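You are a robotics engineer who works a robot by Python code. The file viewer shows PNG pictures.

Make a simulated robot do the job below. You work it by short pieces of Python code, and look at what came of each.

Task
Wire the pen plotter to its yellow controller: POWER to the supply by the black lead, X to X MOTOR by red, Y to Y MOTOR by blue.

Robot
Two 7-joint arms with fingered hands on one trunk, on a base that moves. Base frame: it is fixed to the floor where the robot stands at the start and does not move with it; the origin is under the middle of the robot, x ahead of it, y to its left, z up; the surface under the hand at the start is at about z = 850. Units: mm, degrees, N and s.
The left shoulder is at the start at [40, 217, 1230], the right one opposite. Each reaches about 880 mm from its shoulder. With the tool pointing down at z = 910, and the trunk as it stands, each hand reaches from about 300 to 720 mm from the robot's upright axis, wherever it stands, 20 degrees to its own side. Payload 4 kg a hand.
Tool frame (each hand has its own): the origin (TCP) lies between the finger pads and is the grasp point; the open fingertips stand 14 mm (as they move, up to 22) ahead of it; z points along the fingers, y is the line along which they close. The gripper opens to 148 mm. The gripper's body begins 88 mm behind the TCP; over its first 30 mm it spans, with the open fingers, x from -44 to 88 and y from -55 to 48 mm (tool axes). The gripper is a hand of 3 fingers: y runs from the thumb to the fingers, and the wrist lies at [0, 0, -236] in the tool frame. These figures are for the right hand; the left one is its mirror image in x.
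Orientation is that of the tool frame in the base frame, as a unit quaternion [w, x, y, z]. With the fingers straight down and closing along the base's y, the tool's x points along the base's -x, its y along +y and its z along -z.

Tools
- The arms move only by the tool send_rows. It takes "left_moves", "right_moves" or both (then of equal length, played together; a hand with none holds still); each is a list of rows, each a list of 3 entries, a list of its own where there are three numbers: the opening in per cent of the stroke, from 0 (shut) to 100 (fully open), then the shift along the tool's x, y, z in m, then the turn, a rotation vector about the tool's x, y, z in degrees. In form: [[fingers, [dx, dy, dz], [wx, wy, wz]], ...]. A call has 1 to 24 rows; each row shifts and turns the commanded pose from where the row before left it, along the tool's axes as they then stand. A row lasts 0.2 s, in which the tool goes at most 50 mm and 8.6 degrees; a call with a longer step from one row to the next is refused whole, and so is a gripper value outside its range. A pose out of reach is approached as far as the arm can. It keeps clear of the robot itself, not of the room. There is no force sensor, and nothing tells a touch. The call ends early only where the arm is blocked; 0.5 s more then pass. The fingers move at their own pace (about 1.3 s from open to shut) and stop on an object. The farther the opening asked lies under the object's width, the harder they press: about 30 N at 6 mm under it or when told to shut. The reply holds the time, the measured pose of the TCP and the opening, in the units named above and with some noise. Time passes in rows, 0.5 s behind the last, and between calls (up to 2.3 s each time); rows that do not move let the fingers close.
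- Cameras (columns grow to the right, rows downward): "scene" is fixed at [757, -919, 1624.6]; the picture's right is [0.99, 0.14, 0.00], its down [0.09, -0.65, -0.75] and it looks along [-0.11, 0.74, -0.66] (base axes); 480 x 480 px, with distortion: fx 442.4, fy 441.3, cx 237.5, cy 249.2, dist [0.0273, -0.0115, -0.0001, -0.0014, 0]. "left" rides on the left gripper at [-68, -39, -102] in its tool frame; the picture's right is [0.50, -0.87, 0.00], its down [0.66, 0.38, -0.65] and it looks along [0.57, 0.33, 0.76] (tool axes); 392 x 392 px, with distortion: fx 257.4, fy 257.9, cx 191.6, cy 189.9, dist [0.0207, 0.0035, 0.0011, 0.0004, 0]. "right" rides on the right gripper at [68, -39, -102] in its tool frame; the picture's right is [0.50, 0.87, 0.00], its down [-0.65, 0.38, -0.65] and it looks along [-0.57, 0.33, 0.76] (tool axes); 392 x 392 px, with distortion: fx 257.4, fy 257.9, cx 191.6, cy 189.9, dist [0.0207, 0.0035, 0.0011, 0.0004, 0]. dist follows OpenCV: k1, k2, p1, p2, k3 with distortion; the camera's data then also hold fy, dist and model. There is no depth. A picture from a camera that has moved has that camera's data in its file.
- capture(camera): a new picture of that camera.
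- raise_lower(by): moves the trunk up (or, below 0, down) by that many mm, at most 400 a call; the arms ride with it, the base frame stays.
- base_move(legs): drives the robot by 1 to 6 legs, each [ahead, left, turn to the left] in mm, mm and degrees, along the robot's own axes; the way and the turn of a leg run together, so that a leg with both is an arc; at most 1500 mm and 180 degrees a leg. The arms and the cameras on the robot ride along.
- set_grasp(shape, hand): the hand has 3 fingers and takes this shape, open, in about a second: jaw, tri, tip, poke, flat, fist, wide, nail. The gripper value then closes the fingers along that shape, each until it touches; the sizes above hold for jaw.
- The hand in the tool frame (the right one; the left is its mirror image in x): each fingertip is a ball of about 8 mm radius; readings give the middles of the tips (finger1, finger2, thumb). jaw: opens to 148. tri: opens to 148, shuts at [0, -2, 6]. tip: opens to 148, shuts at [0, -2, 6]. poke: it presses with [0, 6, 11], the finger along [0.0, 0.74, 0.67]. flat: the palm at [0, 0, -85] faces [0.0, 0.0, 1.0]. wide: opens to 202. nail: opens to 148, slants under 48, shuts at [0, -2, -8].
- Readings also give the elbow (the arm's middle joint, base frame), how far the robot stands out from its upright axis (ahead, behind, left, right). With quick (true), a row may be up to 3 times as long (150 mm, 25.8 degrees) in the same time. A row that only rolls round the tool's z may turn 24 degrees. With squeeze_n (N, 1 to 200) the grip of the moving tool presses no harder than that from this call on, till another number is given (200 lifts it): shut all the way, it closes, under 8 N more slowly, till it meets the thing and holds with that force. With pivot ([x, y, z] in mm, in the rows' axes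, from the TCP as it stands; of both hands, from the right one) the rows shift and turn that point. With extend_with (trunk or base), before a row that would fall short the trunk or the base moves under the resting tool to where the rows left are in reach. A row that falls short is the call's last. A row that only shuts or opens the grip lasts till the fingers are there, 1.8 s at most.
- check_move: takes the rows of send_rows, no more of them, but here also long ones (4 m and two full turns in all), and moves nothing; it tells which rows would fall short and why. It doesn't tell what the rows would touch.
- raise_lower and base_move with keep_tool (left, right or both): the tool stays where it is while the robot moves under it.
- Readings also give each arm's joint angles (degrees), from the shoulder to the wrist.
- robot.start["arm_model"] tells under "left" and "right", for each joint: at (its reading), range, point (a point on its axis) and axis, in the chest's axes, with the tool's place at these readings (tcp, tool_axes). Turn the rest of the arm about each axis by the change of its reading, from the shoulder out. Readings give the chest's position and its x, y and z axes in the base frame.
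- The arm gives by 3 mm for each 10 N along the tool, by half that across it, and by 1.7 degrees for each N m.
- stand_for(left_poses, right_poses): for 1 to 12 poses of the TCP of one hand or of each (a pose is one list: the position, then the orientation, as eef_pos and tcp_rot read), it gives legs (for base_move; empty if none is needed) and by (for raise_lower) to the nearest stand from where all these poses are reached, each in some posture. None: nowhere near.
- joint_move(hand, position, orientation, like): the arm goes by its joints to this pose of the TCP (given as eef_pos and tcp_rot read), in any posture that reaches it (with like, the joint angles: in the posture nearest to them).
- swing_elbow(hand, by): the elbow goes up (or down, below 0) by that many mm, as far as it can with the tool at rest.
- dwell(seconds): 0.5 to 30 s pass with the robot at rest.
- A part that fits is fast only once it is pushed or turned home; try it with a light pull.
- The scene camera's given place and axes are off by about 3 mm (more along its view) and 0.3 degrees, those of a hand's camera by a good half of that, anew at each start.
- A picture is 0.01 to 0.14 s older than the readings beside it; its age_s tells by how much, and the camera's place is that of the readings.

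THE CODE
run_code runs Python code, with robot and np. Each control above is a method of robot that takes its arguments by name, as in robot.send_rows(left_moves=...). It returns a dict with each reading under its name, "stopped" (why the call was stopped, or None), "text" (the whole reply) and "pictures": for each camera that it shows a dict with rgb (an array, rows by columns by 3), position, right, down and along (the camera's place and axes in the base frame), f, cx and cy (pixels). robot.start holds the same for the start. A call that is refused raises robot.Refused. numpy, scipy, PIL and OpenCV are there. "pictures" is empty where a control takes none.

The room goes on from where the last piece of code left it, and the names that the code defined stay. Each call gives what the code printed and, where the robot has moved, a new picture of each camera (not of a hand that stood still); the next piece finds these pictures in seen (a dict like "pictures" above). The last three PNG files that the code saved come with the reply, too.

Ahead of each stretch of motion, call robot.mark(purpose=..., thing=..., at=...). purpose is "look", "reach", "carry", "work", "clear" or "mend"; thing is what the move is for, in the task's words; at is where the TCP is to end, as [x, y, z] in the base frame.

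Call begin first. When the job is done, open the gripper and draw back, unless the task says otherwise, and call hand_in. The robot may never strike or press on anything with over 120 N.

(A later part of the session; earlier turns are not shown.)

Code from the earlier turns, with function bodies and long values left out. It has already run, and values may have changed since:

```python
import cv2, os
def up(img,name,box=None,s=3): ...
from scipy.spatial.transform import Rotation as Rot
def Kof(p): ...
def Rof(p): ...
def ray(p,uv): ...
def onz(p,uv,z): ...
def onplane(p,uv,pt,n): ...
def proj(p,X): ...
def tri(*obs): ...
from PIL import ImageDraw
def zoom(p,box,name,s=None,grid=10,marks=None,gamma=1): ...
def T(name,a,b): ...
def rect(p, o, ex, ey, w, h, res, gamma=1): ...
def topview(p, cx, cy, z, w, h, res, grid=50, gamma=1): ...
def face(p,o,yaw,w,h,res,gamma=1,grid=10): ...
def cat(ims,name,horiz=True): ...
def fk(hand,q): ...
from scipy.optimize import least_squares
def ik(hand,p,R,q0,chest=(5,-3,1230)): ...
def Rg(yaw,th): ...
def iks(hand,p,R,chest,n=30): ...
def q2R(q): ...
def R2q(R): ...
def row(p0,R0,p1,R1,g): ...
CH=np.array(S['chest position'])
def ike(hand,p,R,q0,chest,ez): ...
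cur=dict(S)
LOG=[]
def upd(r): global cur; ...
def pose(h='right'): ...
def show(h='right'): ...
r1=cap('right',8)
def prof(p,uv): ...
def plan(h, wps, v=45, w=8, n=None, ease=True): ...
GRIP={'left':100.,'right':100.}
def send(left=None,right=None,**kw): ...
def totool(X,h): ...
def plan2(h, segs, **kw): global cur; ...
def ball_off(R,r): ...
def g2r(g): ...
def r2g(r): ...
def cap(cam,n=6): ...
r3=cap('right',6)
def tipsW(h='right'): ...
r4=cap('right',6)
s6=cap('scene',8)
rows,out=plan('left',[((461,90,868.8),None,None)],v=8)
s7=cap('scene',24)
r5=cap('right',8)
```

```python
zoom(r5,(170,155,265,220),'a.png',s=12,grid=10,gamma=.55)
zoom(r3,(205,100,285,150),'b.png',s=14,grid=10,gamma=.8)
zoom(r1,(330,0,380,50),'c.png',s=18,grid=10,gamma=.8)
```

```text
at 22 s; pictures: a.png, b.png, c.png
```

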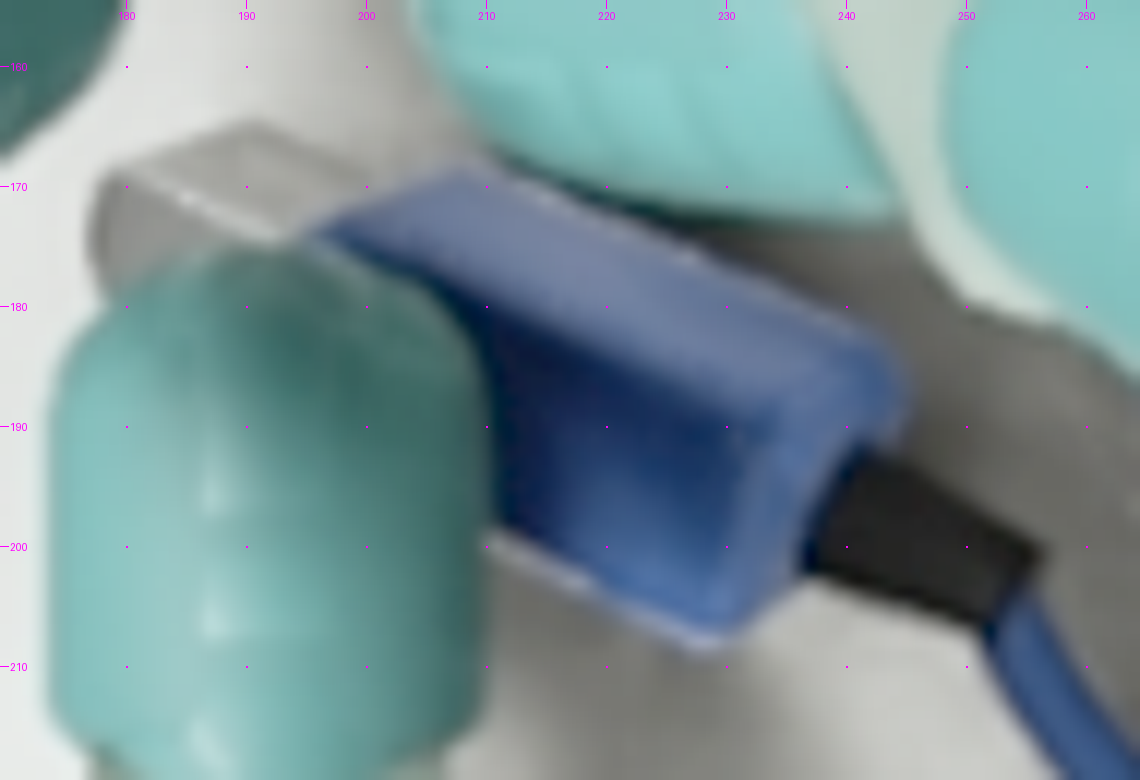

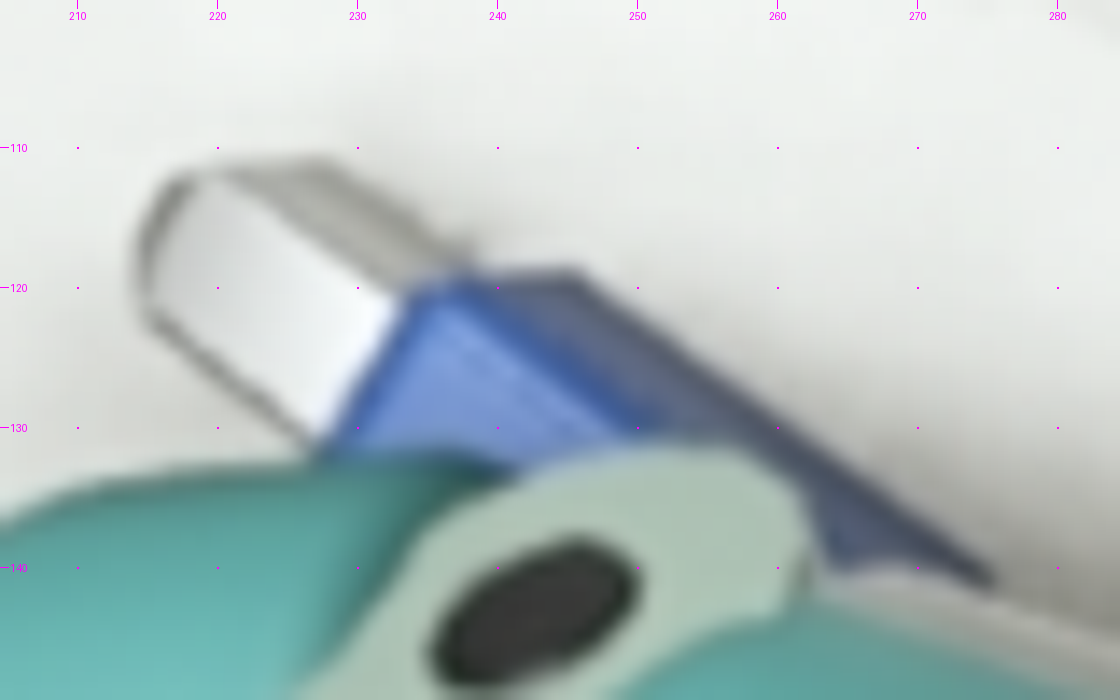

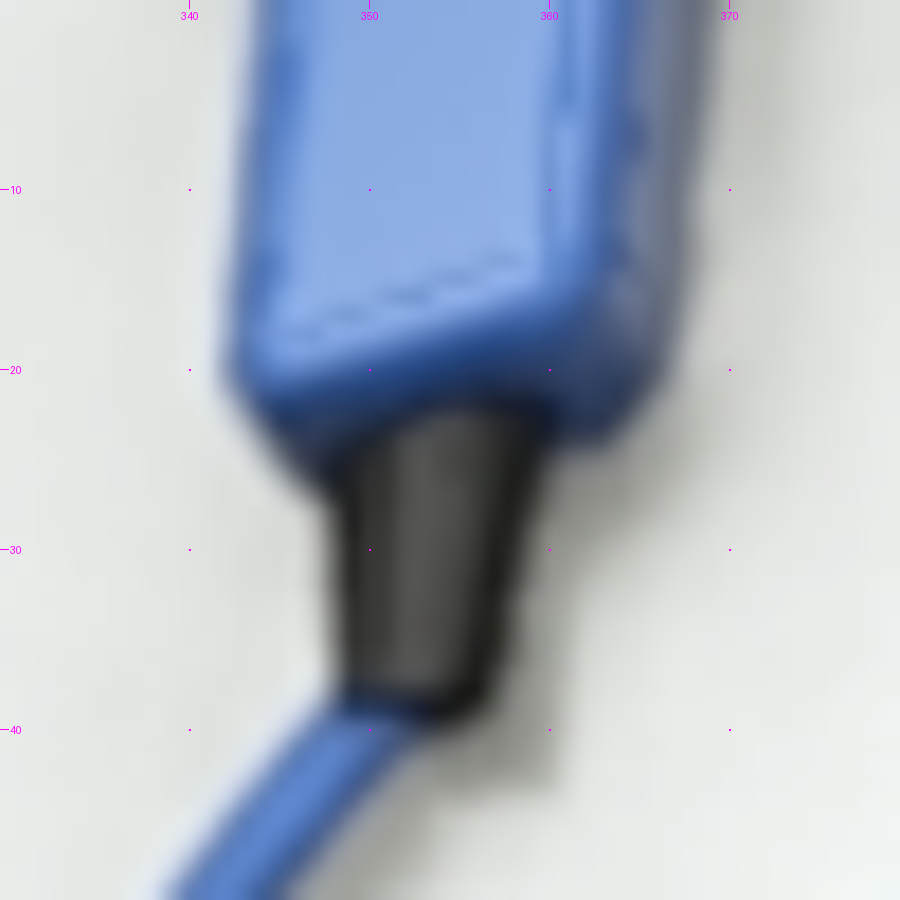

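```python
ZT=850.
def Rz(a): return Rot.from_euler('z',a,degrees=True).as_matrix()
# plug frame: origin back face centre, x to the nose, y left, z up. the camera is on the plug's right (y<0)
def resid(v):
    L,W,H,Ln,Wn,Hn,Lr=v[:7]; out=[]
    def add(p,ps,obs):
        o=np.array([ps[0],ps[1],ZT+H/2]);R=Rz(ps[2])
        for X,uv in obs: out.extend(proj(p,o+R@np.array(X))[0]-uv)
    add(r5,v[7:10],[((0,-W/2,H/2),(233,189)),((0,W/2,H/2),(229.5,209.5)),((0,-W/2,-H/2),(244.5,183.5)),((L,-W/2,-H/2),(208,167.5)),((L,-W/2,H/2),(193.5,173.5)),((L+Ln,-Wn/2,Hn/2),(179,168.7)),((L+Ln,-Wn/2,-Hn/2),(190.5,164.3)),((-Lr,0,0),(254,203.7))])
    add(r3,v[10:13],[((L,-W/2,H/2),(236,119.5)),((L,-W/2,-H/2),(246,118.3)),((0,-W/2,-H/2),(276.5,141)),((L+Ln,-Wn/2,Hn/2),(218.5,111.7)),((L+Ln,Wn/2,Hn/2),(214.3,122)),((L+Ln,-Wn/2,-Hn/2),(227.5,110.8))])
    return np.array(out)
f=least_squares(resid,[28,13,15,12,9,11,8,487,-457,-72,465,-462,-91]); print(f.x,f.fun)
```

```text
[  25.87   12.22   15.44   12.64    7.58   12.53   10.98  486.35 -457.21
  -71.88  464.26 -461.66  -93.66] [ 0.56  0.76 -1.45 -0.46  0.27 -0.53  0.04  0.4   1.25 -0.54 -0.33  0.
 -0.46  0.68  0.12 -0.27 -0.61 -0.17 -0.74  0.13  0.71  0.15  0.76 -0.28
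 -0.69 -0.15  0.51  0.37]
at 22 s; pictures: none, as the robot has not moved
```

```python
def rel(h,d,n,g=None):
    p,R=pose(h); return [[GRIP[h] if g is None else g,[float(x) for x in R.T@np.array(d,float)/1000/n],[0,0,0]] for _ in range(n)]
def still(h,n,g=None): return [[GRIP[h] if g is None else g,[0,0,0],[0,0,0]] for _ in range(n)]
robot.mark(purpose='work',thing='black lead, drawn out of the blue one',at=[460,119,868])
r=send(left=still('left',2)+rel('left',[0,30,-1],6), right=rel('right',[0,0,-2.8],1)+still('right',7)); show('left'); show(); print(tipsW())
s8=cap('scene',12); r6=cap('right',4)
zoom(s8,(100,190,220,410),'b.png',s=6,grid=20,gamma=.7)
zoom(r6,(100,60,320,280),'c.png',s=4,grid=20)
```

```text
left [460.5 118.8 868.3] q [66.5, 51.4, -91.4, 107.7, -100.9, 46.0, -45.6] w 21.1 tips [[-15.6, 9.0, 5.8], [15.5, 8.7, 6.2], [0.6, -17.9, 5.8]] elbow [270.2, 483.6, 1126.1] base [0.8, -0.5, 0.1] t 23.8
right [ 479.9 -478.2  883.8] q [75.4, 51.6, -98.2, 92.3, 99.1, -127.3, 6.2] w 14.5 tips [[12.8, 7.5, 6.0], [-12.2, 8.1, 6.3], [0.0, -15.5, 6.1]] elbow [283.1, -483.5, 1163.1] base [0.8, -0.5, 0.1] t 23.8
[[ 467.43 -475.01  874.3 ]
 [ 492.33 -477.28  873.86]
 [ 478.26 -493.92  889.06]]
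at 24 s; pictures: scene, left, b.png, c.png
```

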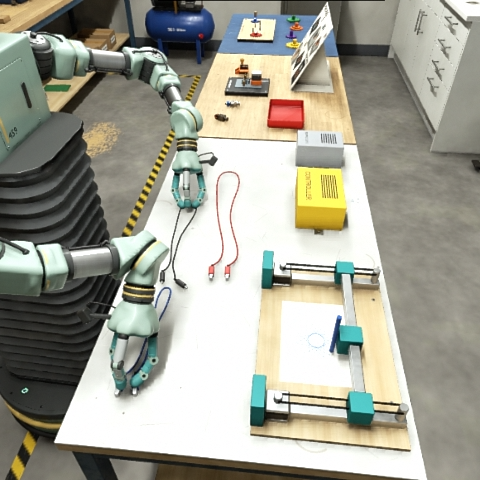

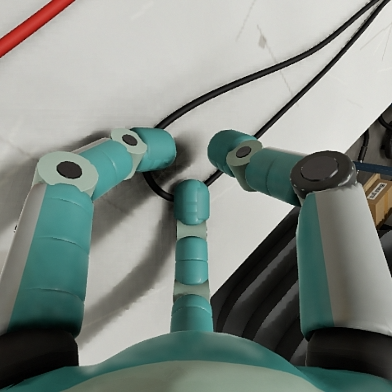

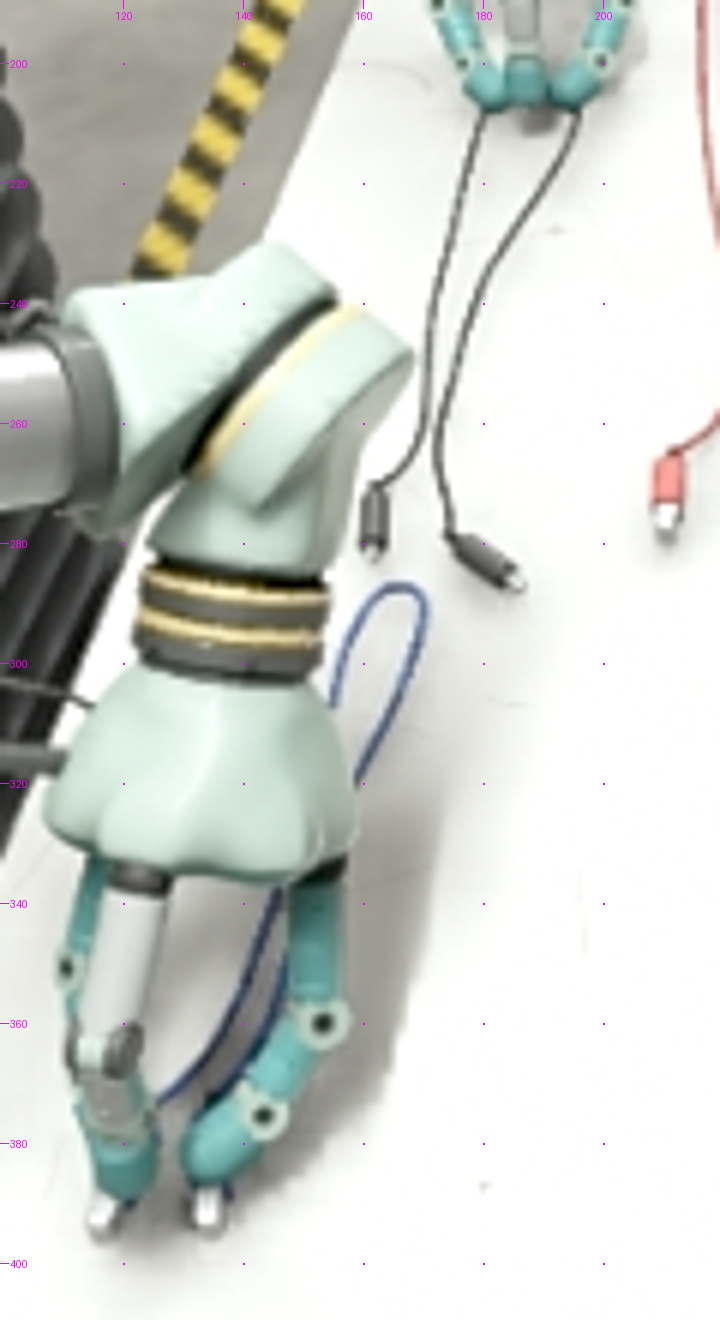

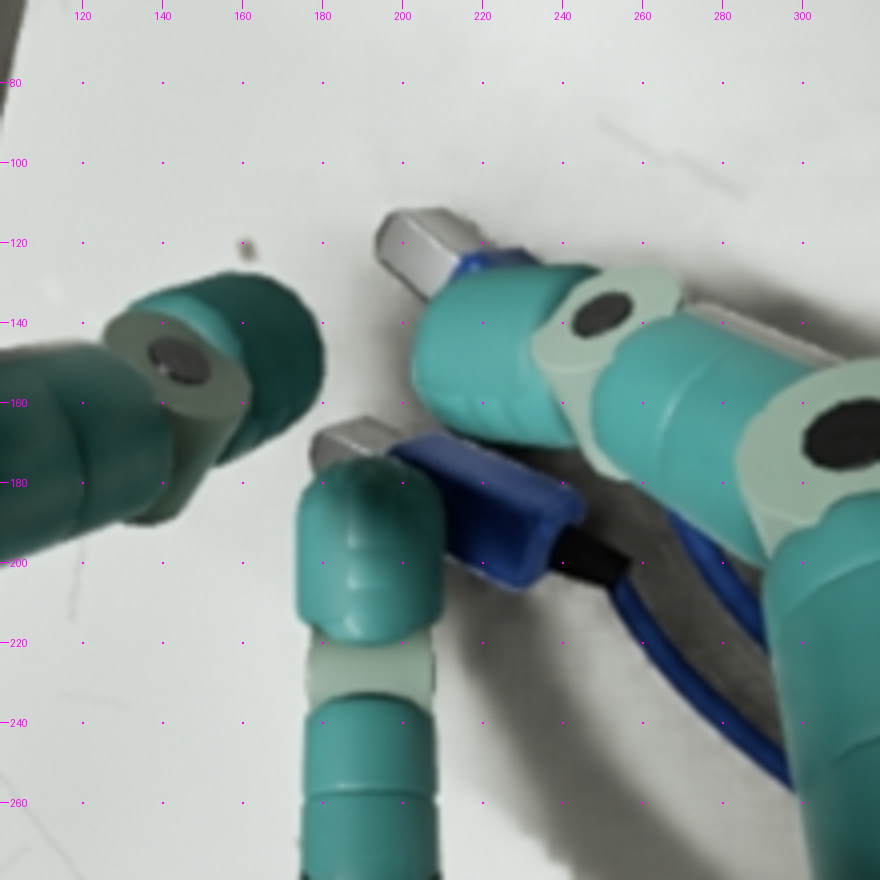

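```python
def fkw(c,h='right'):
    t,Q,_=fk(h,c[h+'_joint angles']); A=np.array(c['chest axes']).T; return np.array(c['chest position'])+A@t, A@Q
for c in LOG:
    t,Q=fkw(c); print(c['time_s'],t,np.array(c['right_eef_pos']),t-c['right_eef_pos'],c['chest position'], np.degrees(Rot.from_matrix(q2R(c['right_tcp_rot'])@Q.T).as_rotvec()))
print([p['position'] for p in (r3,r4,r5,r6)])
```

```text
7.1 [ 573.88 -467.3   988.32] [ 577.5 -471.   983.2] [-3.62  3.7   5.12] [6.0, -1.4, 1230.9] [ 0.03  0.09 -0.  ]
10.6 [ 573.71 -467.91  988.71] [ 577.6 -471.   983.3] [-3.89  3.09  5.41] [6.0, -2.6, 1227.8] [ 0.1   0.1  -0.05]
13.4 [ 573.32 -468.92  988.24] [ 577.3 -471.   983.5] [-3.98  2.08  4.74] [5.6, -1.9, 1227.4] [0.04 0.11 0.08]
14.9 [ 475.   -476.5   915.19] [ 479.3 -477.8  912. ] [-4.3   1.3   3.19] [5.4, -2.3, 1227.4] [ 0.14  0.28 -0.12]
17.3 [ 474.13 -476.61  886.41] [ 478.8 -478.9  882.9] [-4.67  2.29  3.51] [3.6, -0.8, 1228.1] [ 0.04  0.13 -0.14]
19.6 [ 476.95 -476.79  889.32] [ 477.6 -478.8  883.9] [-0.65  2.01  5.42] [4.8, -0.0, 1228.8] [-0.05  0.34  0.04]
21.3 [ 476.22 -475.97  887.84] [ 478.4 -477.7  883.5] [-2.18  1.73  4.34] [3.9, -0.1, 1227.5] [0.04 0.35 0.05]
23.8 [ 476.77 -476.51  888.28] [ 479.9 -478.2  883.8] [-3.13  1.69  4.48] [3.4, 0.4, 1229.2] [0.26 0.15 0.08]
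[array([ 418.9, -429.5, 1016.2]), array([ 414.1, -436.2,  987.2]), array([ 414.7, -434.4,  988.6]), array([ 415.2, -435.6,  986.8])]
at 24 s; pictures: none, as the robot has not moved
```

```python
s8=cap('scene',16)
for nm,uv in [('P1 back',(161.7,272)),('P1 front',(161.7,280)),('P1 tip',(161.5,282.3)),('P2 back',(176,280)),('P2 front',(184,285.7)),('P2 tip',(186,287)),('blue tip',(166,287))]: print(nm,onz(s8,uv,856.5)+[0,4,0])
zoom(s8,(150,255,195,300),'a.png',s=18,grid=10,gamma=.8)
for ez in (1100,1180):
  q=cur['left_joint angles']; print(ez)
  for nm,p,yaw in [('P1',(460,-175,868),-85),('mid',(460,100,1000),-55),('mid',(520,380,980),-20),('sup',(738,465,900),2.4),('P2',(510,-195,868),-35),('pow',(748,229,900),2.4),('red',(577,-120,868),-82),('X',(750,167,900),2.4),('Y',(753,105,900),2.4),('YM',(685,-155,900),2.4)]:
    q,e,el=ike('left',p,Rg(yaw,50),q,CH,ez); print(nm,q.round(),round(e,1),el.round())
```

```text
P1 back [ 458.27 -163.43  856.5 ]
P1 front [ 465.82 -190.5   856.5 ]
P1 tip [ 467.47 -198.15  856.5 ]
P2 back [ 500.17 -185.55  856.5 ]
P2 front [ 523.9  -201.56  856.5 ]
P2 tip [ 529.63 -205.09  856.5 ]
blue tip [ 482.36 -211.88  856.5 ]
1100
P1 [  70.   12. -101.   90. -112.   30.  -14.] 0.0 [ 379.  264. 1100.]
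mid [  53.   54.  -61.  132. -139.   64.    1.] 0.0 [ 238.  496. 1100.]
mid [  11.   69.  -13.  117. -134.   58.   -3.] 0.0 [  96.  554. 1100.]
sup [  58.   45.  -61.   55. -132.   38.    5.] 0.0 [ 282.  458. 1100.]
P2 [  97.  -20. -139.   89. -161.   51.  107.] 20.8 [ 377.   73. 1250.]
pow [  78.   31. -105.   72. -161.   50.   66.] 0.2 [ 361.  377. 1158.]
red [ 69.  12. -93.  65. -79.  39. -60.] 0.0 [ 379.  263. 1099.]
X [  82.   23. -111.   71. -161.   53.   74.] 0.1 [ 383.  330. 1170.]
Y [  81.   15. -110.   66. -161.   57.   73.] 0.1 [ 395.  281. 1164.]
YM [  76.  -20. -110.   42. -161.   70.   72.] 2.8 [ 362.   64. 1143.]
1180
P1 [  84.    6. -124.   90. -113.    7.   15.] 0.0 [ 403.  231. 1179.]
mid [  77.   57.  -92.  132. -140.   46.   20.] 0.0 [ 257.  507. 1180.]
mid [  43.   81.  -57.  117. -133.   39.   16.] 0.0 [ 108.  573. 1181.]
sup [  82.   46. -116.   55. -113.   16.   34.] 0.0 [ 309.  460. 1179.]
P2 [  97.  -20. -139.   89. -161.   51.  108.] 20.8 [ 377.   73. 1250.]
pow [  83.   29. -114.   72. -159.   46.   75.] 0.0 [ 369.  370. 1180.]
red [  84.    7. -126.   65.  -15.   23.  -92.] 0.0 [ 402.  235. 1177.]
X [  84.   22. -115.   71.   47.  -51.  -76.] 0.0 [ 386.  326. 1180.]
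Y [  84.   13. -117.   66.   51.  -54.  -73.] 0.0 [ 398.  274. 1180.]
YM [ 72. -20. -98.  40.  49. -73. -75.] 0.3 [ 355.   63. 1123.]
at 24 s; pictures: a.png
```

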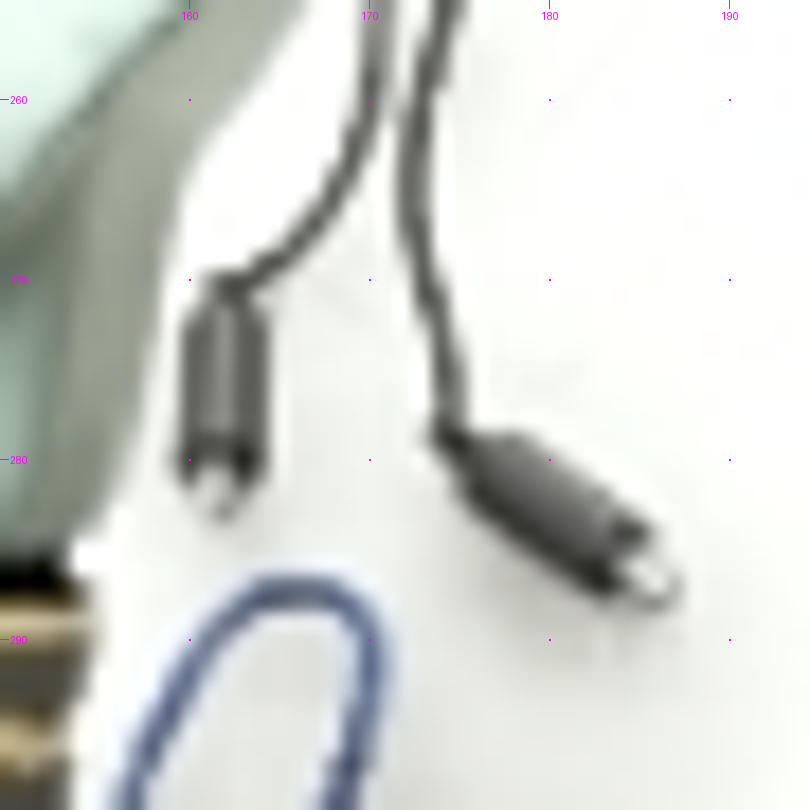

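```python
for ez in (1060,1120,1180):
  q=[78,31,-105,72,47,-51,-76]; print(ez)
  for nm,p,yaw in [('pow',(748,229,900),2.4),('mid',(600,150,960),-10),('mid',(540,-50,960),-25),('P2',(510,-195,868),-35),('P1h',(455,-130,910),-76),('P1',(460,-175,868),-76),('mid',(470,100,980),-55),('mid',(520,380,980),-20),('sup',(738,465,900),2.4),('red',(577,-120,868),-82),('X',(750,167,900),2.4),('Y',(753,105,900),2.4)]:
    q,e,el=ike('left',p,Rg(yaw,50),q,CH,ez); print(nm,q.round(),round(e,1),el.round())
```

```text
1060
pow [  57.   28.  -61.   72.   40.  -64. -112.] 0.0 [ 328.  365. 1060.]
mid [ 53.  39. -63. 115.  50. -89. -96.] 0.0 [ 290.  422. 1060.]
mid [ 60.  18. -78. 115.  49. -97. -86.] 0.0 [ 353.  300. 1060.]
P2 [ 62.  -0. -98.  92.  36. -76. -84.] 0.0 [ 363.  185. 1060.]
P1h [  60.   21.  -83.  106.   69.  -51. -157.] 0.0 [ 348.  317. 1060.]
P1 [  62.   13.  -92.   95.   62.  -41. -156.] 0.0 [ 360.  271. 1060.]
mid [  43.   50.  -51.  129.   77.  -68. -150.] 0.0 [ 229.  480. 1060.]
mid [   9.   61.   -4.  117.   79.  -68. -155.] 0.0 [  97.  535. 1060.]
sup [  49.   40.  -35.   55.   61.  -49. -163.] 0.0 [ 279.  435. 1060.]
red [ 61.  11. -77.  65. -98.  51. -59.] 0.0 [ 362.  259. 1061.]
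X [  82.   23. -111.   71. -161.   53.   73.] 0.2 [ 383.  330. 1170.]
Y [  81.   15. -110.   66. -161.   57.   73.] 0.1 [ 395.  281. 1164.]
1120
pow [ 70.  31. -88.  72.  44. -56. -97.] 0.0 [ 348.  381. 1120.]
mid [ 67.  42. -82. 115.  48. -82. -85.] 0.0 [ 311.  437. 1120.]
mid [ 72.  19. -92. 115.  50. -90. -76.] 0.0 [ 378.  306. 1120.]
P2 [  74.   -3. -112.   92.   37.  -71.  -70.] 0.0 [ 386.  168. 1120.]
P1h [  72.   20. -100.  106.   61.  -37. -147.] 0.0 [ 375.  316. 1120.]
P1 [  74.   11. -108.   95.   52.  -28. -139.] 0.0 [ 387.  259. 1120.]
mid [  59.   55.  -73.  129.   70.  -54. -145.] 0.0 [ 245.  499. 1120.]
mid [  14.   72.  -19.  117.   75.  -53. -150.] 0.0 [  98.  561. 1120.]
sup [  64.   47.  -74.   55.   70.  -33. -151.] 0.0 [ 287.  463. 1119.]
red [  73.   12. -102.   65.  -66.   33.  -63.] 0.0 [ 387.  260. 1121.]
X [  82.   23. -111.   71. -161.   53.   74.] 0.1 [ 383.  330. 1171.]
Y [  81.   15. -110.   66. -161.   57.   73.] 0.0 [ 395.  281. 1164.]
1180
pow [  83.   29. -114.   72.   45.  -46.  -81.] 0.0 [ 369.  370. 1180.]
mid [  81.   41. -102.  115.   46.  -75.  -74.] 0.0 [ 329.  436. 1180.]
mid [  83.   17. -105.  115.   49.  -83.  -66.] 0.0 [ 394.  297. 1180.]
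P2 [  84.   -9. -126.   92.   38.  -64.  -54.] 0.0 [ 394.  135. 1180.]
P1h [  84.   17. -115.  106.   46.  -25. -128.] 0.0 [ 394.  297. 1180.]
P1 [  84.    6. -125.   95.   22.  -18. -102.] 0.0 [ 403.  229. 1180.]
mid [  78.   56.  -97.  129.   60.  -42. -136.] 0.0 [ 263.  503. 1180.]
mid [  43.   81.  -57.  117.   68.  -39. -143.] 0.0 [ 108.  573. 1181.]
sup [  82.   46. -116.   55.   75.  -16. -138.] 0.0 [ 309.  460. 1179.]
red [  85.    6. -128.   65.   -9.   23.  -96.] 0.0 [ 403.  231. 1181.]
X [  84.   22. -115.   71.   47.  -51.  -76.] 0.0 [ 386.  326. 1180.]
Y [  84.   13. -117.   66.   51.  -54.  -73.] 0.0 [ 398.  274. 1180.]
at 24 s; pictures: none, as the robot has not moved
```

```python
def rows_from(h,lst):
    a,b=pose(h); rows=[]
    for p,R,g in lst: rows.append(row(a,b,p,R,g)); a,b=np.array(p,float),R
    return rows
p,R=pose('right'); mid=p+ball_off(R,15.6)
ss=[0,2.5,5.5,8.5,11.5,14.5,17.5,20.5]; zs=np.interp(ss,[0,5,9,14,20.5],[-1.3,0,.6,0,-2.5])
lst=[(mid+[0,0,z]-ball_off(R,15.6+s/.866),R,r2g(15.6+s/.866)) for s,z in zip(ss,zs)]
pl,Rl=pose('left')
rl,_=plan('left',[(pl+[2,-14,6],None,None),(pl+[2,-40,70],None,20)],n=8)
robot.mark(purpose='work',thing='plugs of the blue lead, rolled onto their wide faces',at=lst[-1][0].tolist())
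r=send(left=rl,right=rows_from('right',lst)); show('left'); show(); print(tipsW())
s9=cap('scene',12); r7=cap('right',6)
zoom(s9,(90,340,170,420),'b.png',s=10,grid=20,gamma=.7)
zoom(r7,(130,60,330,280),'c.png',s=5,grid=20,gamma=.7)
```

```text
left [462.9  79.7 934. ] q [73.6, 48.2, -89.4, 113.4, -105.8, 52.8, -34.1] w 29.0 tips [[-19.8, 12.5, 6.0], [20.5, 10.7, 6.1], [0.4, -22.1, 6.2]] elbow [294.0, 470.5, 1156.1] base [0.8, -0.5, 0.1] t 26.9
right [ 478.2 -489.3  881.9] q [75.0, 52.7, -97.8, 92.0, 98.1, -126.2, 4.3] w 62.5 tips [[33.6, 19.6, 6.1], [-34.1, 20.6, 6.0], [0.4, -39.1, 5.9]] elbow [274.2, -489.3, 1162.5] base [0.8, -0.5, 0.1] t 26.9
[[ 445.98 -474.69  864.63]
 [ 513.38 -481.05  864.08]
 [ 474.21 -522.83  902.49]]
at 27 s; pictures: scene, right, left, b.png, c.png
```

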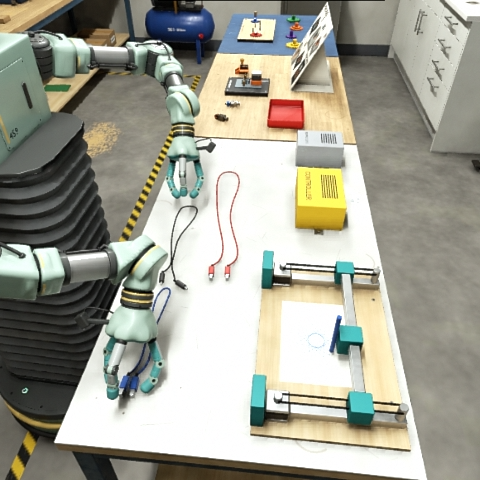

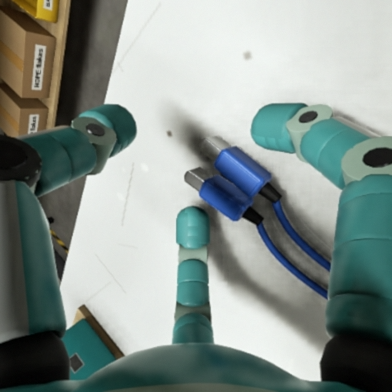

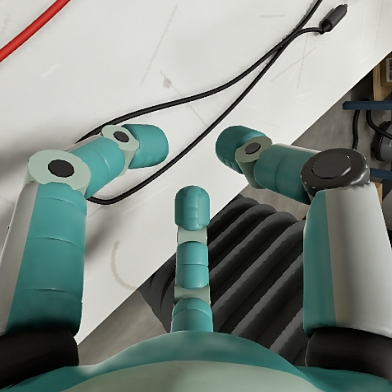

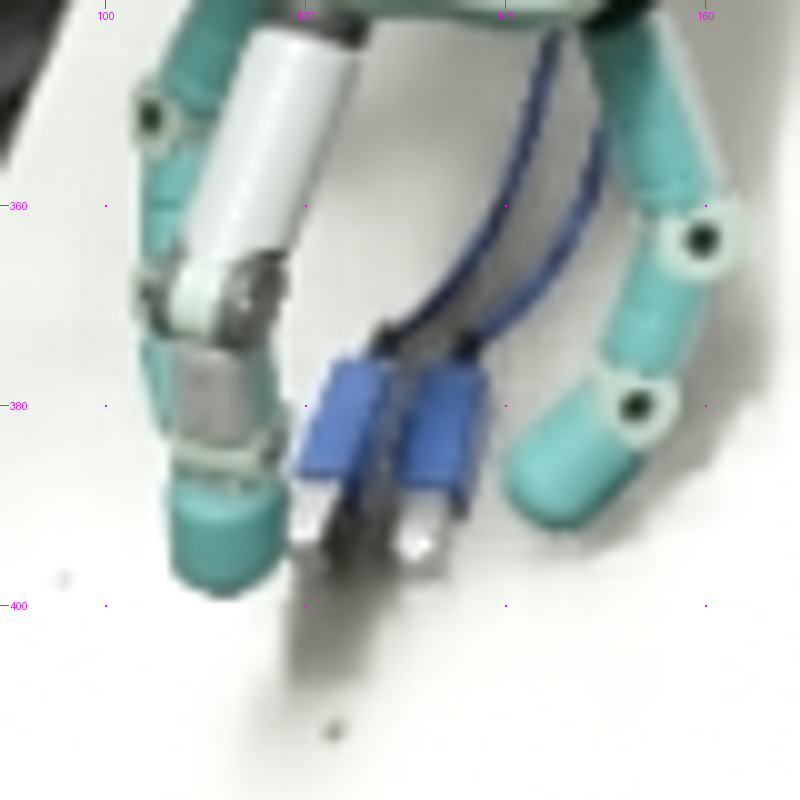

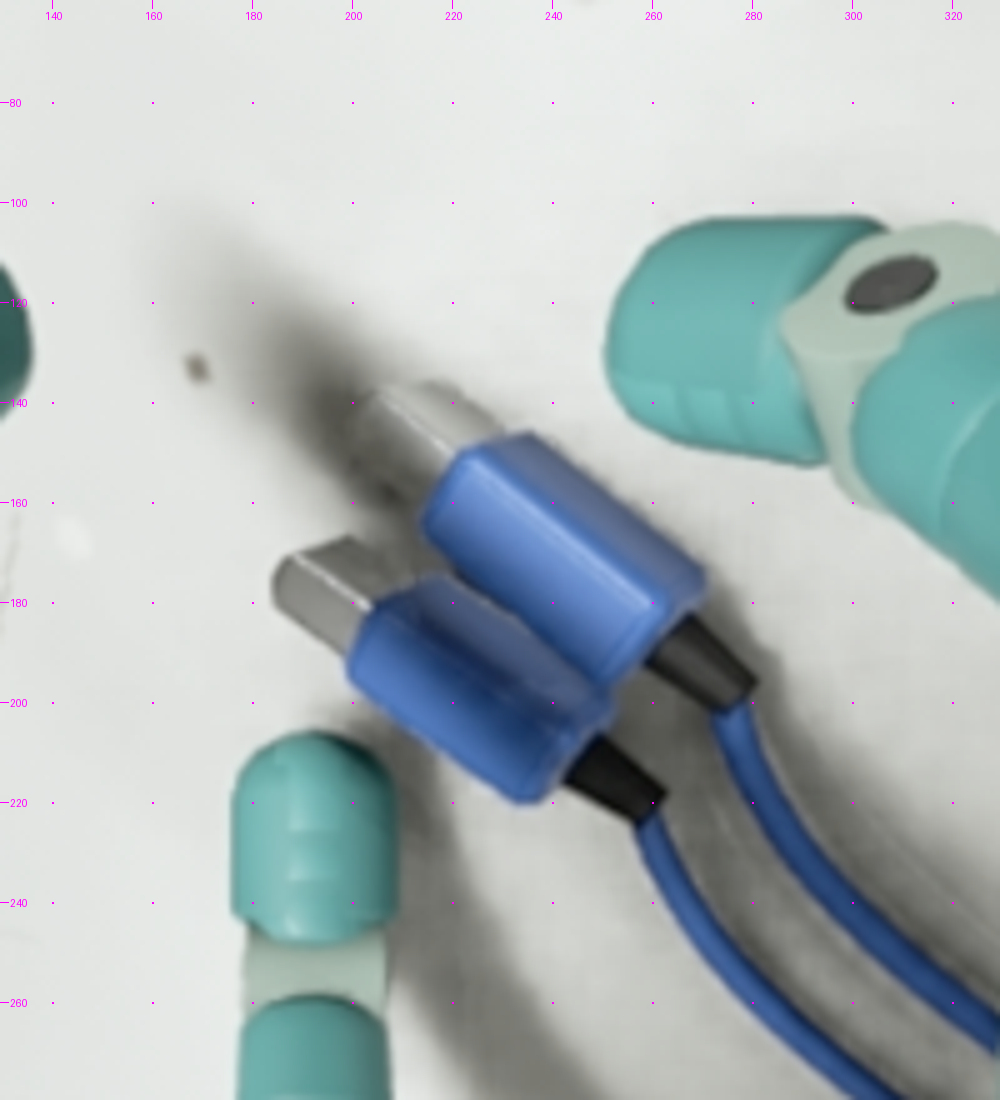

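```python
def pinch(back,yaw,s,zc,r,th=50):
    R=Rg(yaw,th); f=Rz(yaw)[:,0]; m=np.array([back[0],back[1],zc])+s*f
    return m-ball_off(R,r),R
pp,Rp=pinch((500.2,-185.5),-34,7,858.5,22.8)
for d in (60,100):
  ph=pp-d*Rp[:,2]+[0,0,10]
  for ez in (1130,1180):
    q0=np.array(cur['left_joint angles']); q1=ike('left',ph,Rp,[74,-3,-112,92,37,-71,-70],CH,ez)[0]; print(ph,q1.round())
    for t in np.linspace(0,1,9):
        a,b,c=fk('left',q0+t*(q1-q0)); print('  ',(a+CH).round(),b[:,2])
print(fkw(cur,'left')[0],cur['left_eef_pos'])
```

```text
[ 470.16 -165.24  919.66] [  75.    2. -106.  109.   45.  -88.  -65.]
   [461.  79. 940.] [ 0.11 -0.64 -0.76]
   [441. -10. 982.] [ 0.03 -0.84 -0.54]
   [ 435.  -76. 1029.] [ 0.03 -0.95 -0.31]
   [ 448. -123. 1064.] [ 0.12 -0.98 -0.13]
   [ 471. -156. 1074.] [ 0.27 -0.96 -0.06]
   [ 493. -176. 1057.] [ 0.44 -0.89 -0.11]
   [ 503. -186. 1016.] [ 0.57 -0.78 -0.26]
   [ 495. -182.  966.] [ 0.63 -0.63 -0.46]
   [ 470. -165.  920.] [ 0.64 -0.43 -0.64]
[ 470.16 -165.24  919.66] [  84.   -1. -115.  109.   45.  -82.  -55.]
   [461.  79. 940.] [ 0.11 -0.64 -0.76]
   [438. -10. 980.] [ 0.02 -0.83 -0.56]
   [ 428.  -78. 1024.] [-0.   -0.94 -0.35]
   [ 435. -129. 1055.] [ 0.07 -0.98 -0.19]
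   [ 452. -166. 1064.] [ 0.2  -0.97 -0.13]
   [ 471. -190. 1046.] [ 0.35 -0.92 -0.18]
   [ 483. -199. 1008.] [ 0.49 -0.81 -0.32]
   [ 482. -190.  962.] [ 0.58 -0.65 -0.49]
   [ 470. -165.  920.] [ 0.64 -0.43 -0.64]
[ 444.76 -148.11  945.37] [  75.    4. -103.  118.   50.  -97.  -62.]
   [461.  79. 940.] [ 0.11 -0.64 -0.76]
   [437. -13. 991.] [ 0.03 -0.85 -0.52]
   [ 428.  -79. 1047.] [ 0.03 -0.96 -0.26]
   [ 439. -123. 1088.] [ 0.13 -0.99 -0.07]
   [ 461. -151. 1101.] [ 0.3  -0.95  0.  ]
   [ 481. -168. 1083.] [ 0.47 -0.88 -0.07]
   [ 487. -174. 1041.] [ 0.59 -0.77 -0.24]
   [ 474. -167.  989.] [ 0.64 -0.62 -0.46]
   [ 445. -148.  945.] [ 0.64 -0.43 -0.64]
[ 444.76 -148.11  945.37] [  84.    1. -111.  118.   50.  -92.  -53.]
   [461.  79. 940.] [ 0.11 -0.64 -0.76]
   [434. -13. 989.] [ 0.02 -0.84 -0.54]
   [ 422.  -81. 1042.] [ 0.01 -0.95 -0.3 ]
   [ 427. -128. 1080.] [ 0.08 -0.99 -0.12]
   [ 444. -161. 1093.] [ 0.23 -0.97 -0.06]
   [ 461. -181. 1076.] [ 0.39 -0.91 -0.13]
   [ 469. -187. 1036.] [ 0.52 -0.81 -0.29]
   [ 462. -176.  987.] [ 0.6  -0.64 -0.48]
   [ 445. -148.  945.] [ 0.64 -0.43 -0.64]
[459.19  80.5  935.78] [462.9, 79.7, 934.0]
at 27 s; pictures: none, as the robot has not moved
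```

```python
p,R=pose('right')
robot.mark(purpose='clear',thing='plugs of the blue lead',at=[470,-545,985])
rows,out=plan('right',[(p+[0,-5,35],None,None),((470,-545,985),None,None)])
r=send(right=rows); show()
ph=pp-60*Rp[:,2]+[0,0,10]
q1=ike('left',ph,Rp,[74,-3,-112,92,37,-71,-70],CH,1150)[0]
robot.mark(purpose='reach',thing='first plug of the black lead',at=pp.tolist())
r=upd(robot.joint_move(hand='left',position=ph.tolist(),orientation=R2q(Rp),like=[float(x) for x in q1])); show('left')
CMD={'left':(ph.copy(),Rp.copy()),'right':(out[-1][0],out[-1][1])}
print(ph, np.degrees(Rot.from_matrix(pose('left')[1]@Rp.T).as_rotvec()))
l4=cap('left',6); s10=cap('scene',8)
zoom(l4,(0,0,392,392),'a.png',s=3,grid=20)
topview(l4,505,-190,856.5,120,120,.12,10).save('b.png')
```

```text
right [ 469.1 -543.4  982.1] q [86.6, 62.0, -96.6, 96.4, 107.6, -135.6, -0.4] w 62.6 tips [[33.6, 19.6, 6.1], [-34.1, 20.6, 6.0], [0.4, -39.1, 5.9]] elbow [237.4, -527.0, 1212.1] base [0.8, -0.5, 0.1] t 28.2
left [ 471.8 -166.9  919.9] q [79.2, 0.7, -110.1, 110.3, 45.2, -86.7, -59.7] w 29.1 tips [[-19.8, 12.5, 6.0], [20.5, 10.7, 6.1], [0.4, -22.1, 6.2]] elbow [397.9, 195.1, 1149.9] base [0.8, -0.5, 0.1] t 32.5
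[ 470.16 -165.24  919.66] [-0.07 -0.08  0.06]
at 33 s; pictures: scene, right, left, a.png, b.png
```

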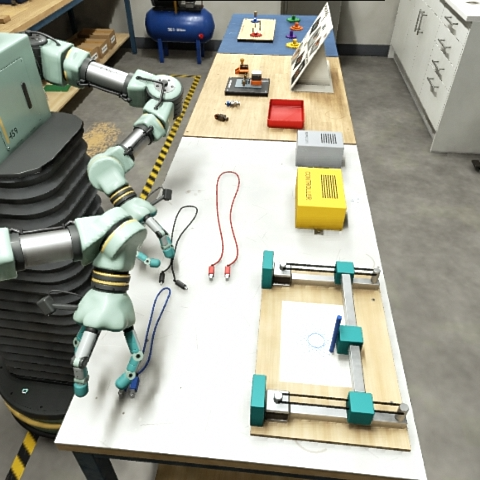

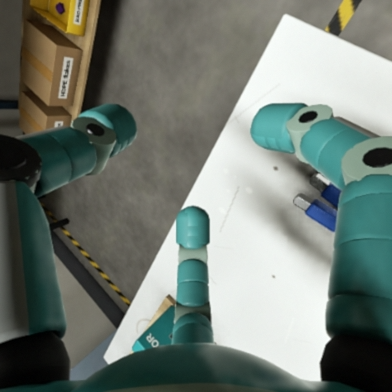

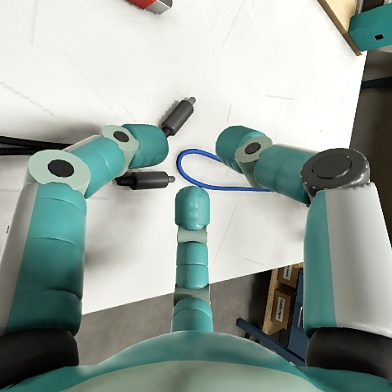

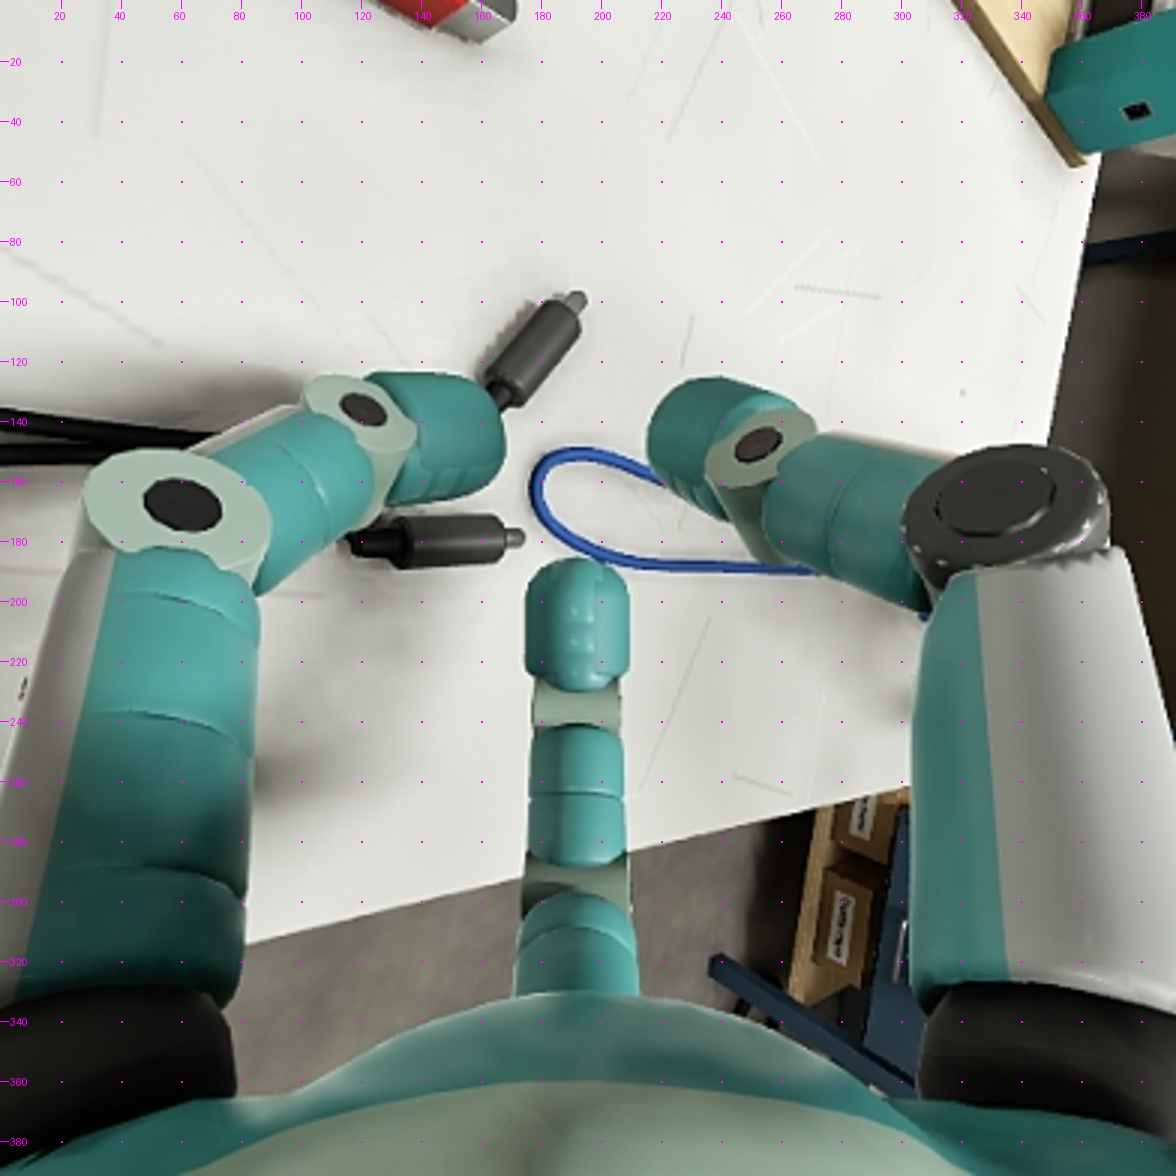

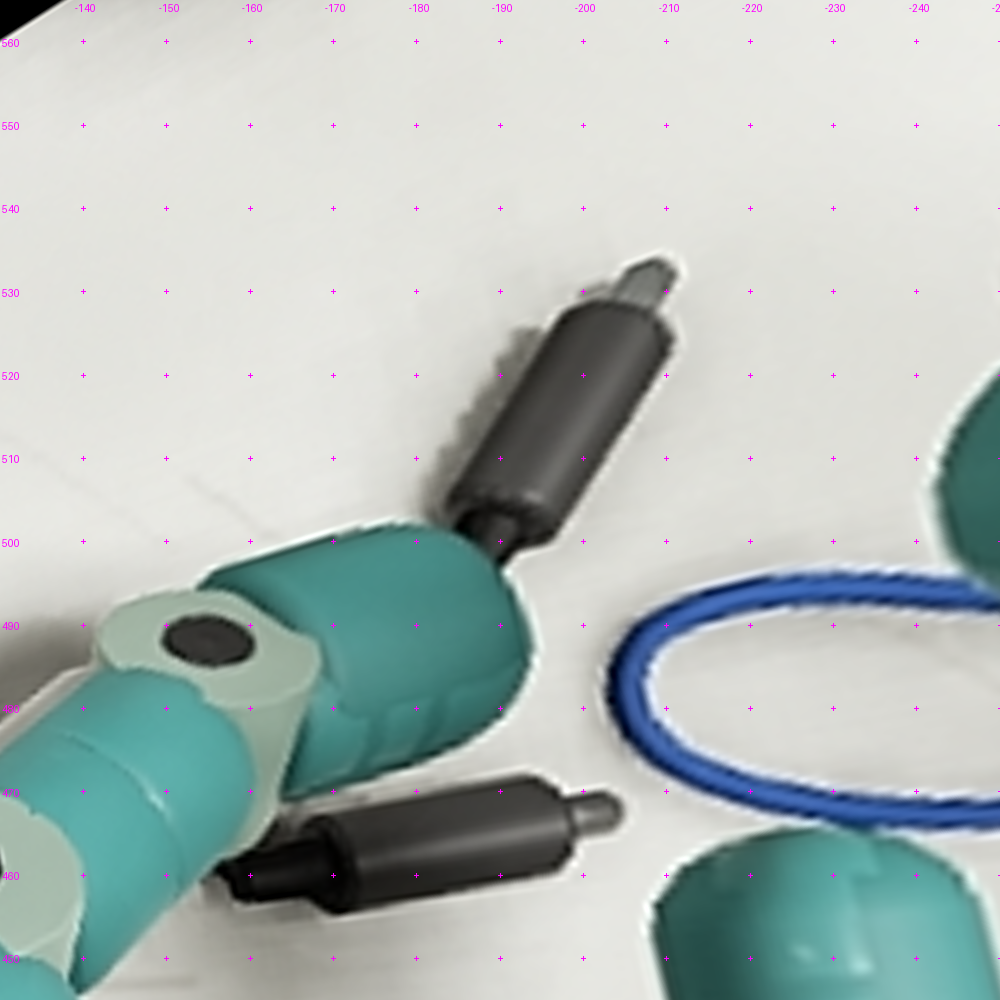

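```python
from scipy.spatial import ConvexHull
from scipy.ndimage import map_coordinates, gaussian_filter
ang=np.linspace(0,2*np.pi,40,endpoint=False)
def circ(x,r): return np.c_[np.full(len(ang),x),r*np.cos(ang),r*np.sin(ang)]
def rrect(x,w,h,c):
    o=[]
    for k,(sy,sz) in enumerate([(1,1),(-1,1),(-1,-1),(1,-1)]):
        for a in np.linspace(0,np.pi/2,4)+k*np.pi/2: o.append([x,sy*(w/2-c)+c*np.cos(a),sz*(h/2-c)+c*np.sin(a)])
    return np.array(o)
def barrel(L=26,D=11.5,Ln=9,Dn=5.5,Lr=10):
    return [np.r_[circ(0,D/2-.5),circ(.5,D/2),circ(L-.5,D/2),circ(L,D/2-.5)],np.r_[circ(L,Dn/2),circ(L+Ln-.7,Dn/2),circ(L+Ln,Dn/2-.6)],np.r_[circ(0,3.4),circ(-Lr,2.5)]]
def block(L=26,W=12.2,H=15.5,Ln=12.6,Wn=7.6,Hn=12.2,Lr=10,c=1.5,ch=.7):
    return [np.r_[rrect(0,W-2*c*.7,H-2*c*.7,.3),rrect(c*.7,W,H,c),rrect(L-c*.7,W,H,c),rrect(L,W-2*c*.7,H-2*c*.7,.3)],np.r_[rrect(L,Wn,Hn,.4),rrect(L+Ln-ch*1.5,Wn,Hn,.4),rrect(L+Ln,Wn-2*ch,Hn-2*ch,.4)],np.r_[circ(0,3.4),circ(-Lr,2.5)]]
def finger_mask(p,h,c=None,pad=10.3):
    c=c or cur; pos=np.array(c[h+'_eef_pos']);R=q2R(c[h+'_tcp_rot']); m=np.zeros(p['rgb'].shape[:2],np.uint8)
    sph=np.array([[np.cos(a)*np.cos(b),np.sin(a)*np.cos(b),np.sin(b)] for a in ang[::3] for b in np.linspace(-1.4,1.4,7)])
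    for t in np.array(c[h+'_fingertips']):
        r=np.hypot(t[0],t[1]); u=np.r_[t[:2]/r,0]; ch=[t,u*(r+13)+[0,0,-9],u*(48+.4*(r-18))+[0,0,-37.5],u*33+[0,0,-80]]
        for a,b,ra,rb in zip(ch,ch[1:],(pad,pad+1,pad+3),(pad+1,pad+3,pad+3)):
            X=pos+np.r_[a+ra*sph,b+rb*sph]@R.T
            X=X[(X-p['position'])@p['along']>15]
            if len(X)>3: cv2.fillConvexPoly(m,cv2.convexHull(np.clip(proj(p,X),-2000,2000).round().astype(np.int32)),1)
    return m
def outline(p,parts,mask=None,use=None,step=1.):
    uv=[proj(p,X) for X in parts]; hs=[ConvexHull(u).vertices for u in uv]; out=[]
    polys=[u[h].astype(np.float32) for u,h in zip(uv,hs)]
    for k,(u,h) in enumerate(zip(uv,hs)):
        if use is not None and k not in use: continue
        acc=0
        for i,j in zip(h,np.roll(h,-1)):
            d=u[j]-u[i]; L=np.linalg.norm(d)
            if L<1e-6: continue
            n=np.array([d[1],-d[0]])/L
            while acc<L:
                t=acc/L; q=u[i]+t*d; acc+=step
                if not(3<q[0]<p['rgb'].shape[1]-4 and 3<q[1]<p['rgb'].shape[0]-4): continue
                if mask is not None and mask[int(round(q[1])),int(round(q[0]))]: continue
                if any(cv2.pointPolygonTest(polys[m],(float(q[0]),float(q[1])),True)>-1.2 for m in range(len(parts)) if m!=k): continue
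                out.append((k,i,j,t,q,n))
            acc-=L
    return out
def edges(p,ol,rng_=2.5):
    img=p['rgb'].astype(float); ts=np.arange(-rng_-1,rng_+1.01,.25); res=[]
    for k,i,j,t,q,n in ol:
        xy=q+ts[:,None]*n; pr=np.stack([map_coordinates(img[...,c],[xy[:,1],xy[:,0]],order=1) for c in range(3)],1)
        g=np.linalg.norm(pr[4:]-pr[:-4],axis=1); tt=ts[2:-2]; a=np.argmax(g*np.exp(-.5*(tt/(rng_*.9))**2))
        lo,hi=max(0,a-3),min(len(g),a+4); w=np.clip(g[lo:hi]-.6*g[a],0,None)
        if g[a]>12: res.append((k,i,j,t,q+n*(w@tt[lo:hi])/w.sum(),n,min(1,g[a]/45)))
    return res
def fit(model,v0,views,prior=None,it=5,rngs=(3,2.5,2,1.5,1.5)):
    # model(v)-> parts in the base frame; views: (picture, mask, parts used)
    v=np.array(v0,float); v0=v.copy()
    for a in range(it):
        E=[edges(p,outline(p,model(v),m,u),rngs[min(a,len(rngs)-1)]) for p,m,u in views]
        def f(v):
            P=model(v); o=[]
            for (p,m,u),es in zip(views,E):
                uv=[proj(p,X) for X in P]
                o+=[w*((uv[k][i]*(1-t)+uv[k][j]*t-q)@n) for k,i,j,t,q,n,w in es]
            if prior is not None: o+=list((v-v0)/np.array(prior)*.5)
            return np.array(o)
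        r=least_squares(f,v,loss='soft_l1',f_scale=.4); v=r.x
    sd=np.sqrt(np.diag(np.linalg.pinv(r.jac.T@r.jac)))*.5
    return v,sd,(len(r.fun),float(np.sqrt(np.mean(r.fun**2))))
def overlay(p,parts,box=None,s=None,mask=None,gamma=.75,pts=None,pad=18):
    uv=[proj(p,X) for X in parts]; al=np.vstack(uv)
    if box is None: box=(int(al[:,0].min()-pad),int(al[:,1].min()-pad),int(al[:,0].max()+pad),int(al[:,1].max()+pad))
    if s is None: s=max(1,int(800/max(box[2]-box[0],box[3]-box[1])))
    im=zoom(p,box,'t.jpg',s=s,grid=10,gamma=gamma,marks=pts); d=ImageDraw.Draw(im)
    for u in uv:
        h=u[ConvexHull(u).vertices]; h=(h-[box[0],box[1]]+.5)*s; d.line([tuple(x) for x in np.r_[h,h[:1]]],fill=(0,255,0),width=1)
    return im
def place(parts,o,yaw,pitch=0,roll=0):
    R=Rot.from_euler('ZYX',[yaw,-pitch,roll],degrees=True).as_matrix(); return [np.array(o)+X@R.T for X in parts]
m4=finger_mask(l4,'left')
def two(v):
    b=barrel(v[6],v[7],v[8],v[9]); return place(b,[v[0],v[1],ZT+v[7]/2],v[2])+place(b,[v[3],v[4],ZT+v[7]/2],v[5])
v,sd,e=fit(two,[502.5,-190,-32,461.5,-170,-81,27,11.5,9,5.5],[(l4,m4,None)]); print(v,sd,e)
overlay(l4,two(v)).save('a.png')
def two1(v):
    b=barrel(v[6],v[7],v[8],v[9]); return place(b,[v[0],v[1],ZT+v[7]/2],v[2])+place(b,[v[3],v[4],ZT+v[7]/2],v[5])
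v1,sd,e=fit(two1,[582.5,-496,-77,622.5,-487,-77,27,11.5,9,5.5],[(r1,None,None)]); print(v1,sd,e)
overlay(r1,two(v1)).save('b.png')
```

```text
[ 502.5  -189.94  -31.89  461.06 -168.55  -78.99   26.73   12.44    8.81
    5.21] [0.21 0.15 0.28 0.1  0.24 0.29 0.28 0.07 0.24 0.2 ] (171, 0.1296714314947432)
[ 581.24 -494.97  -77.49  620.6  -486.66  -77.84   27.54   12.68    9.28
    5.21] [0.09 0.2  0.24 0.11 0.21 0.33 0.27 0.09 0.29 0.24] (205, 0.2635538288943103)
at 33 s; pictures: a.png, b.png
```

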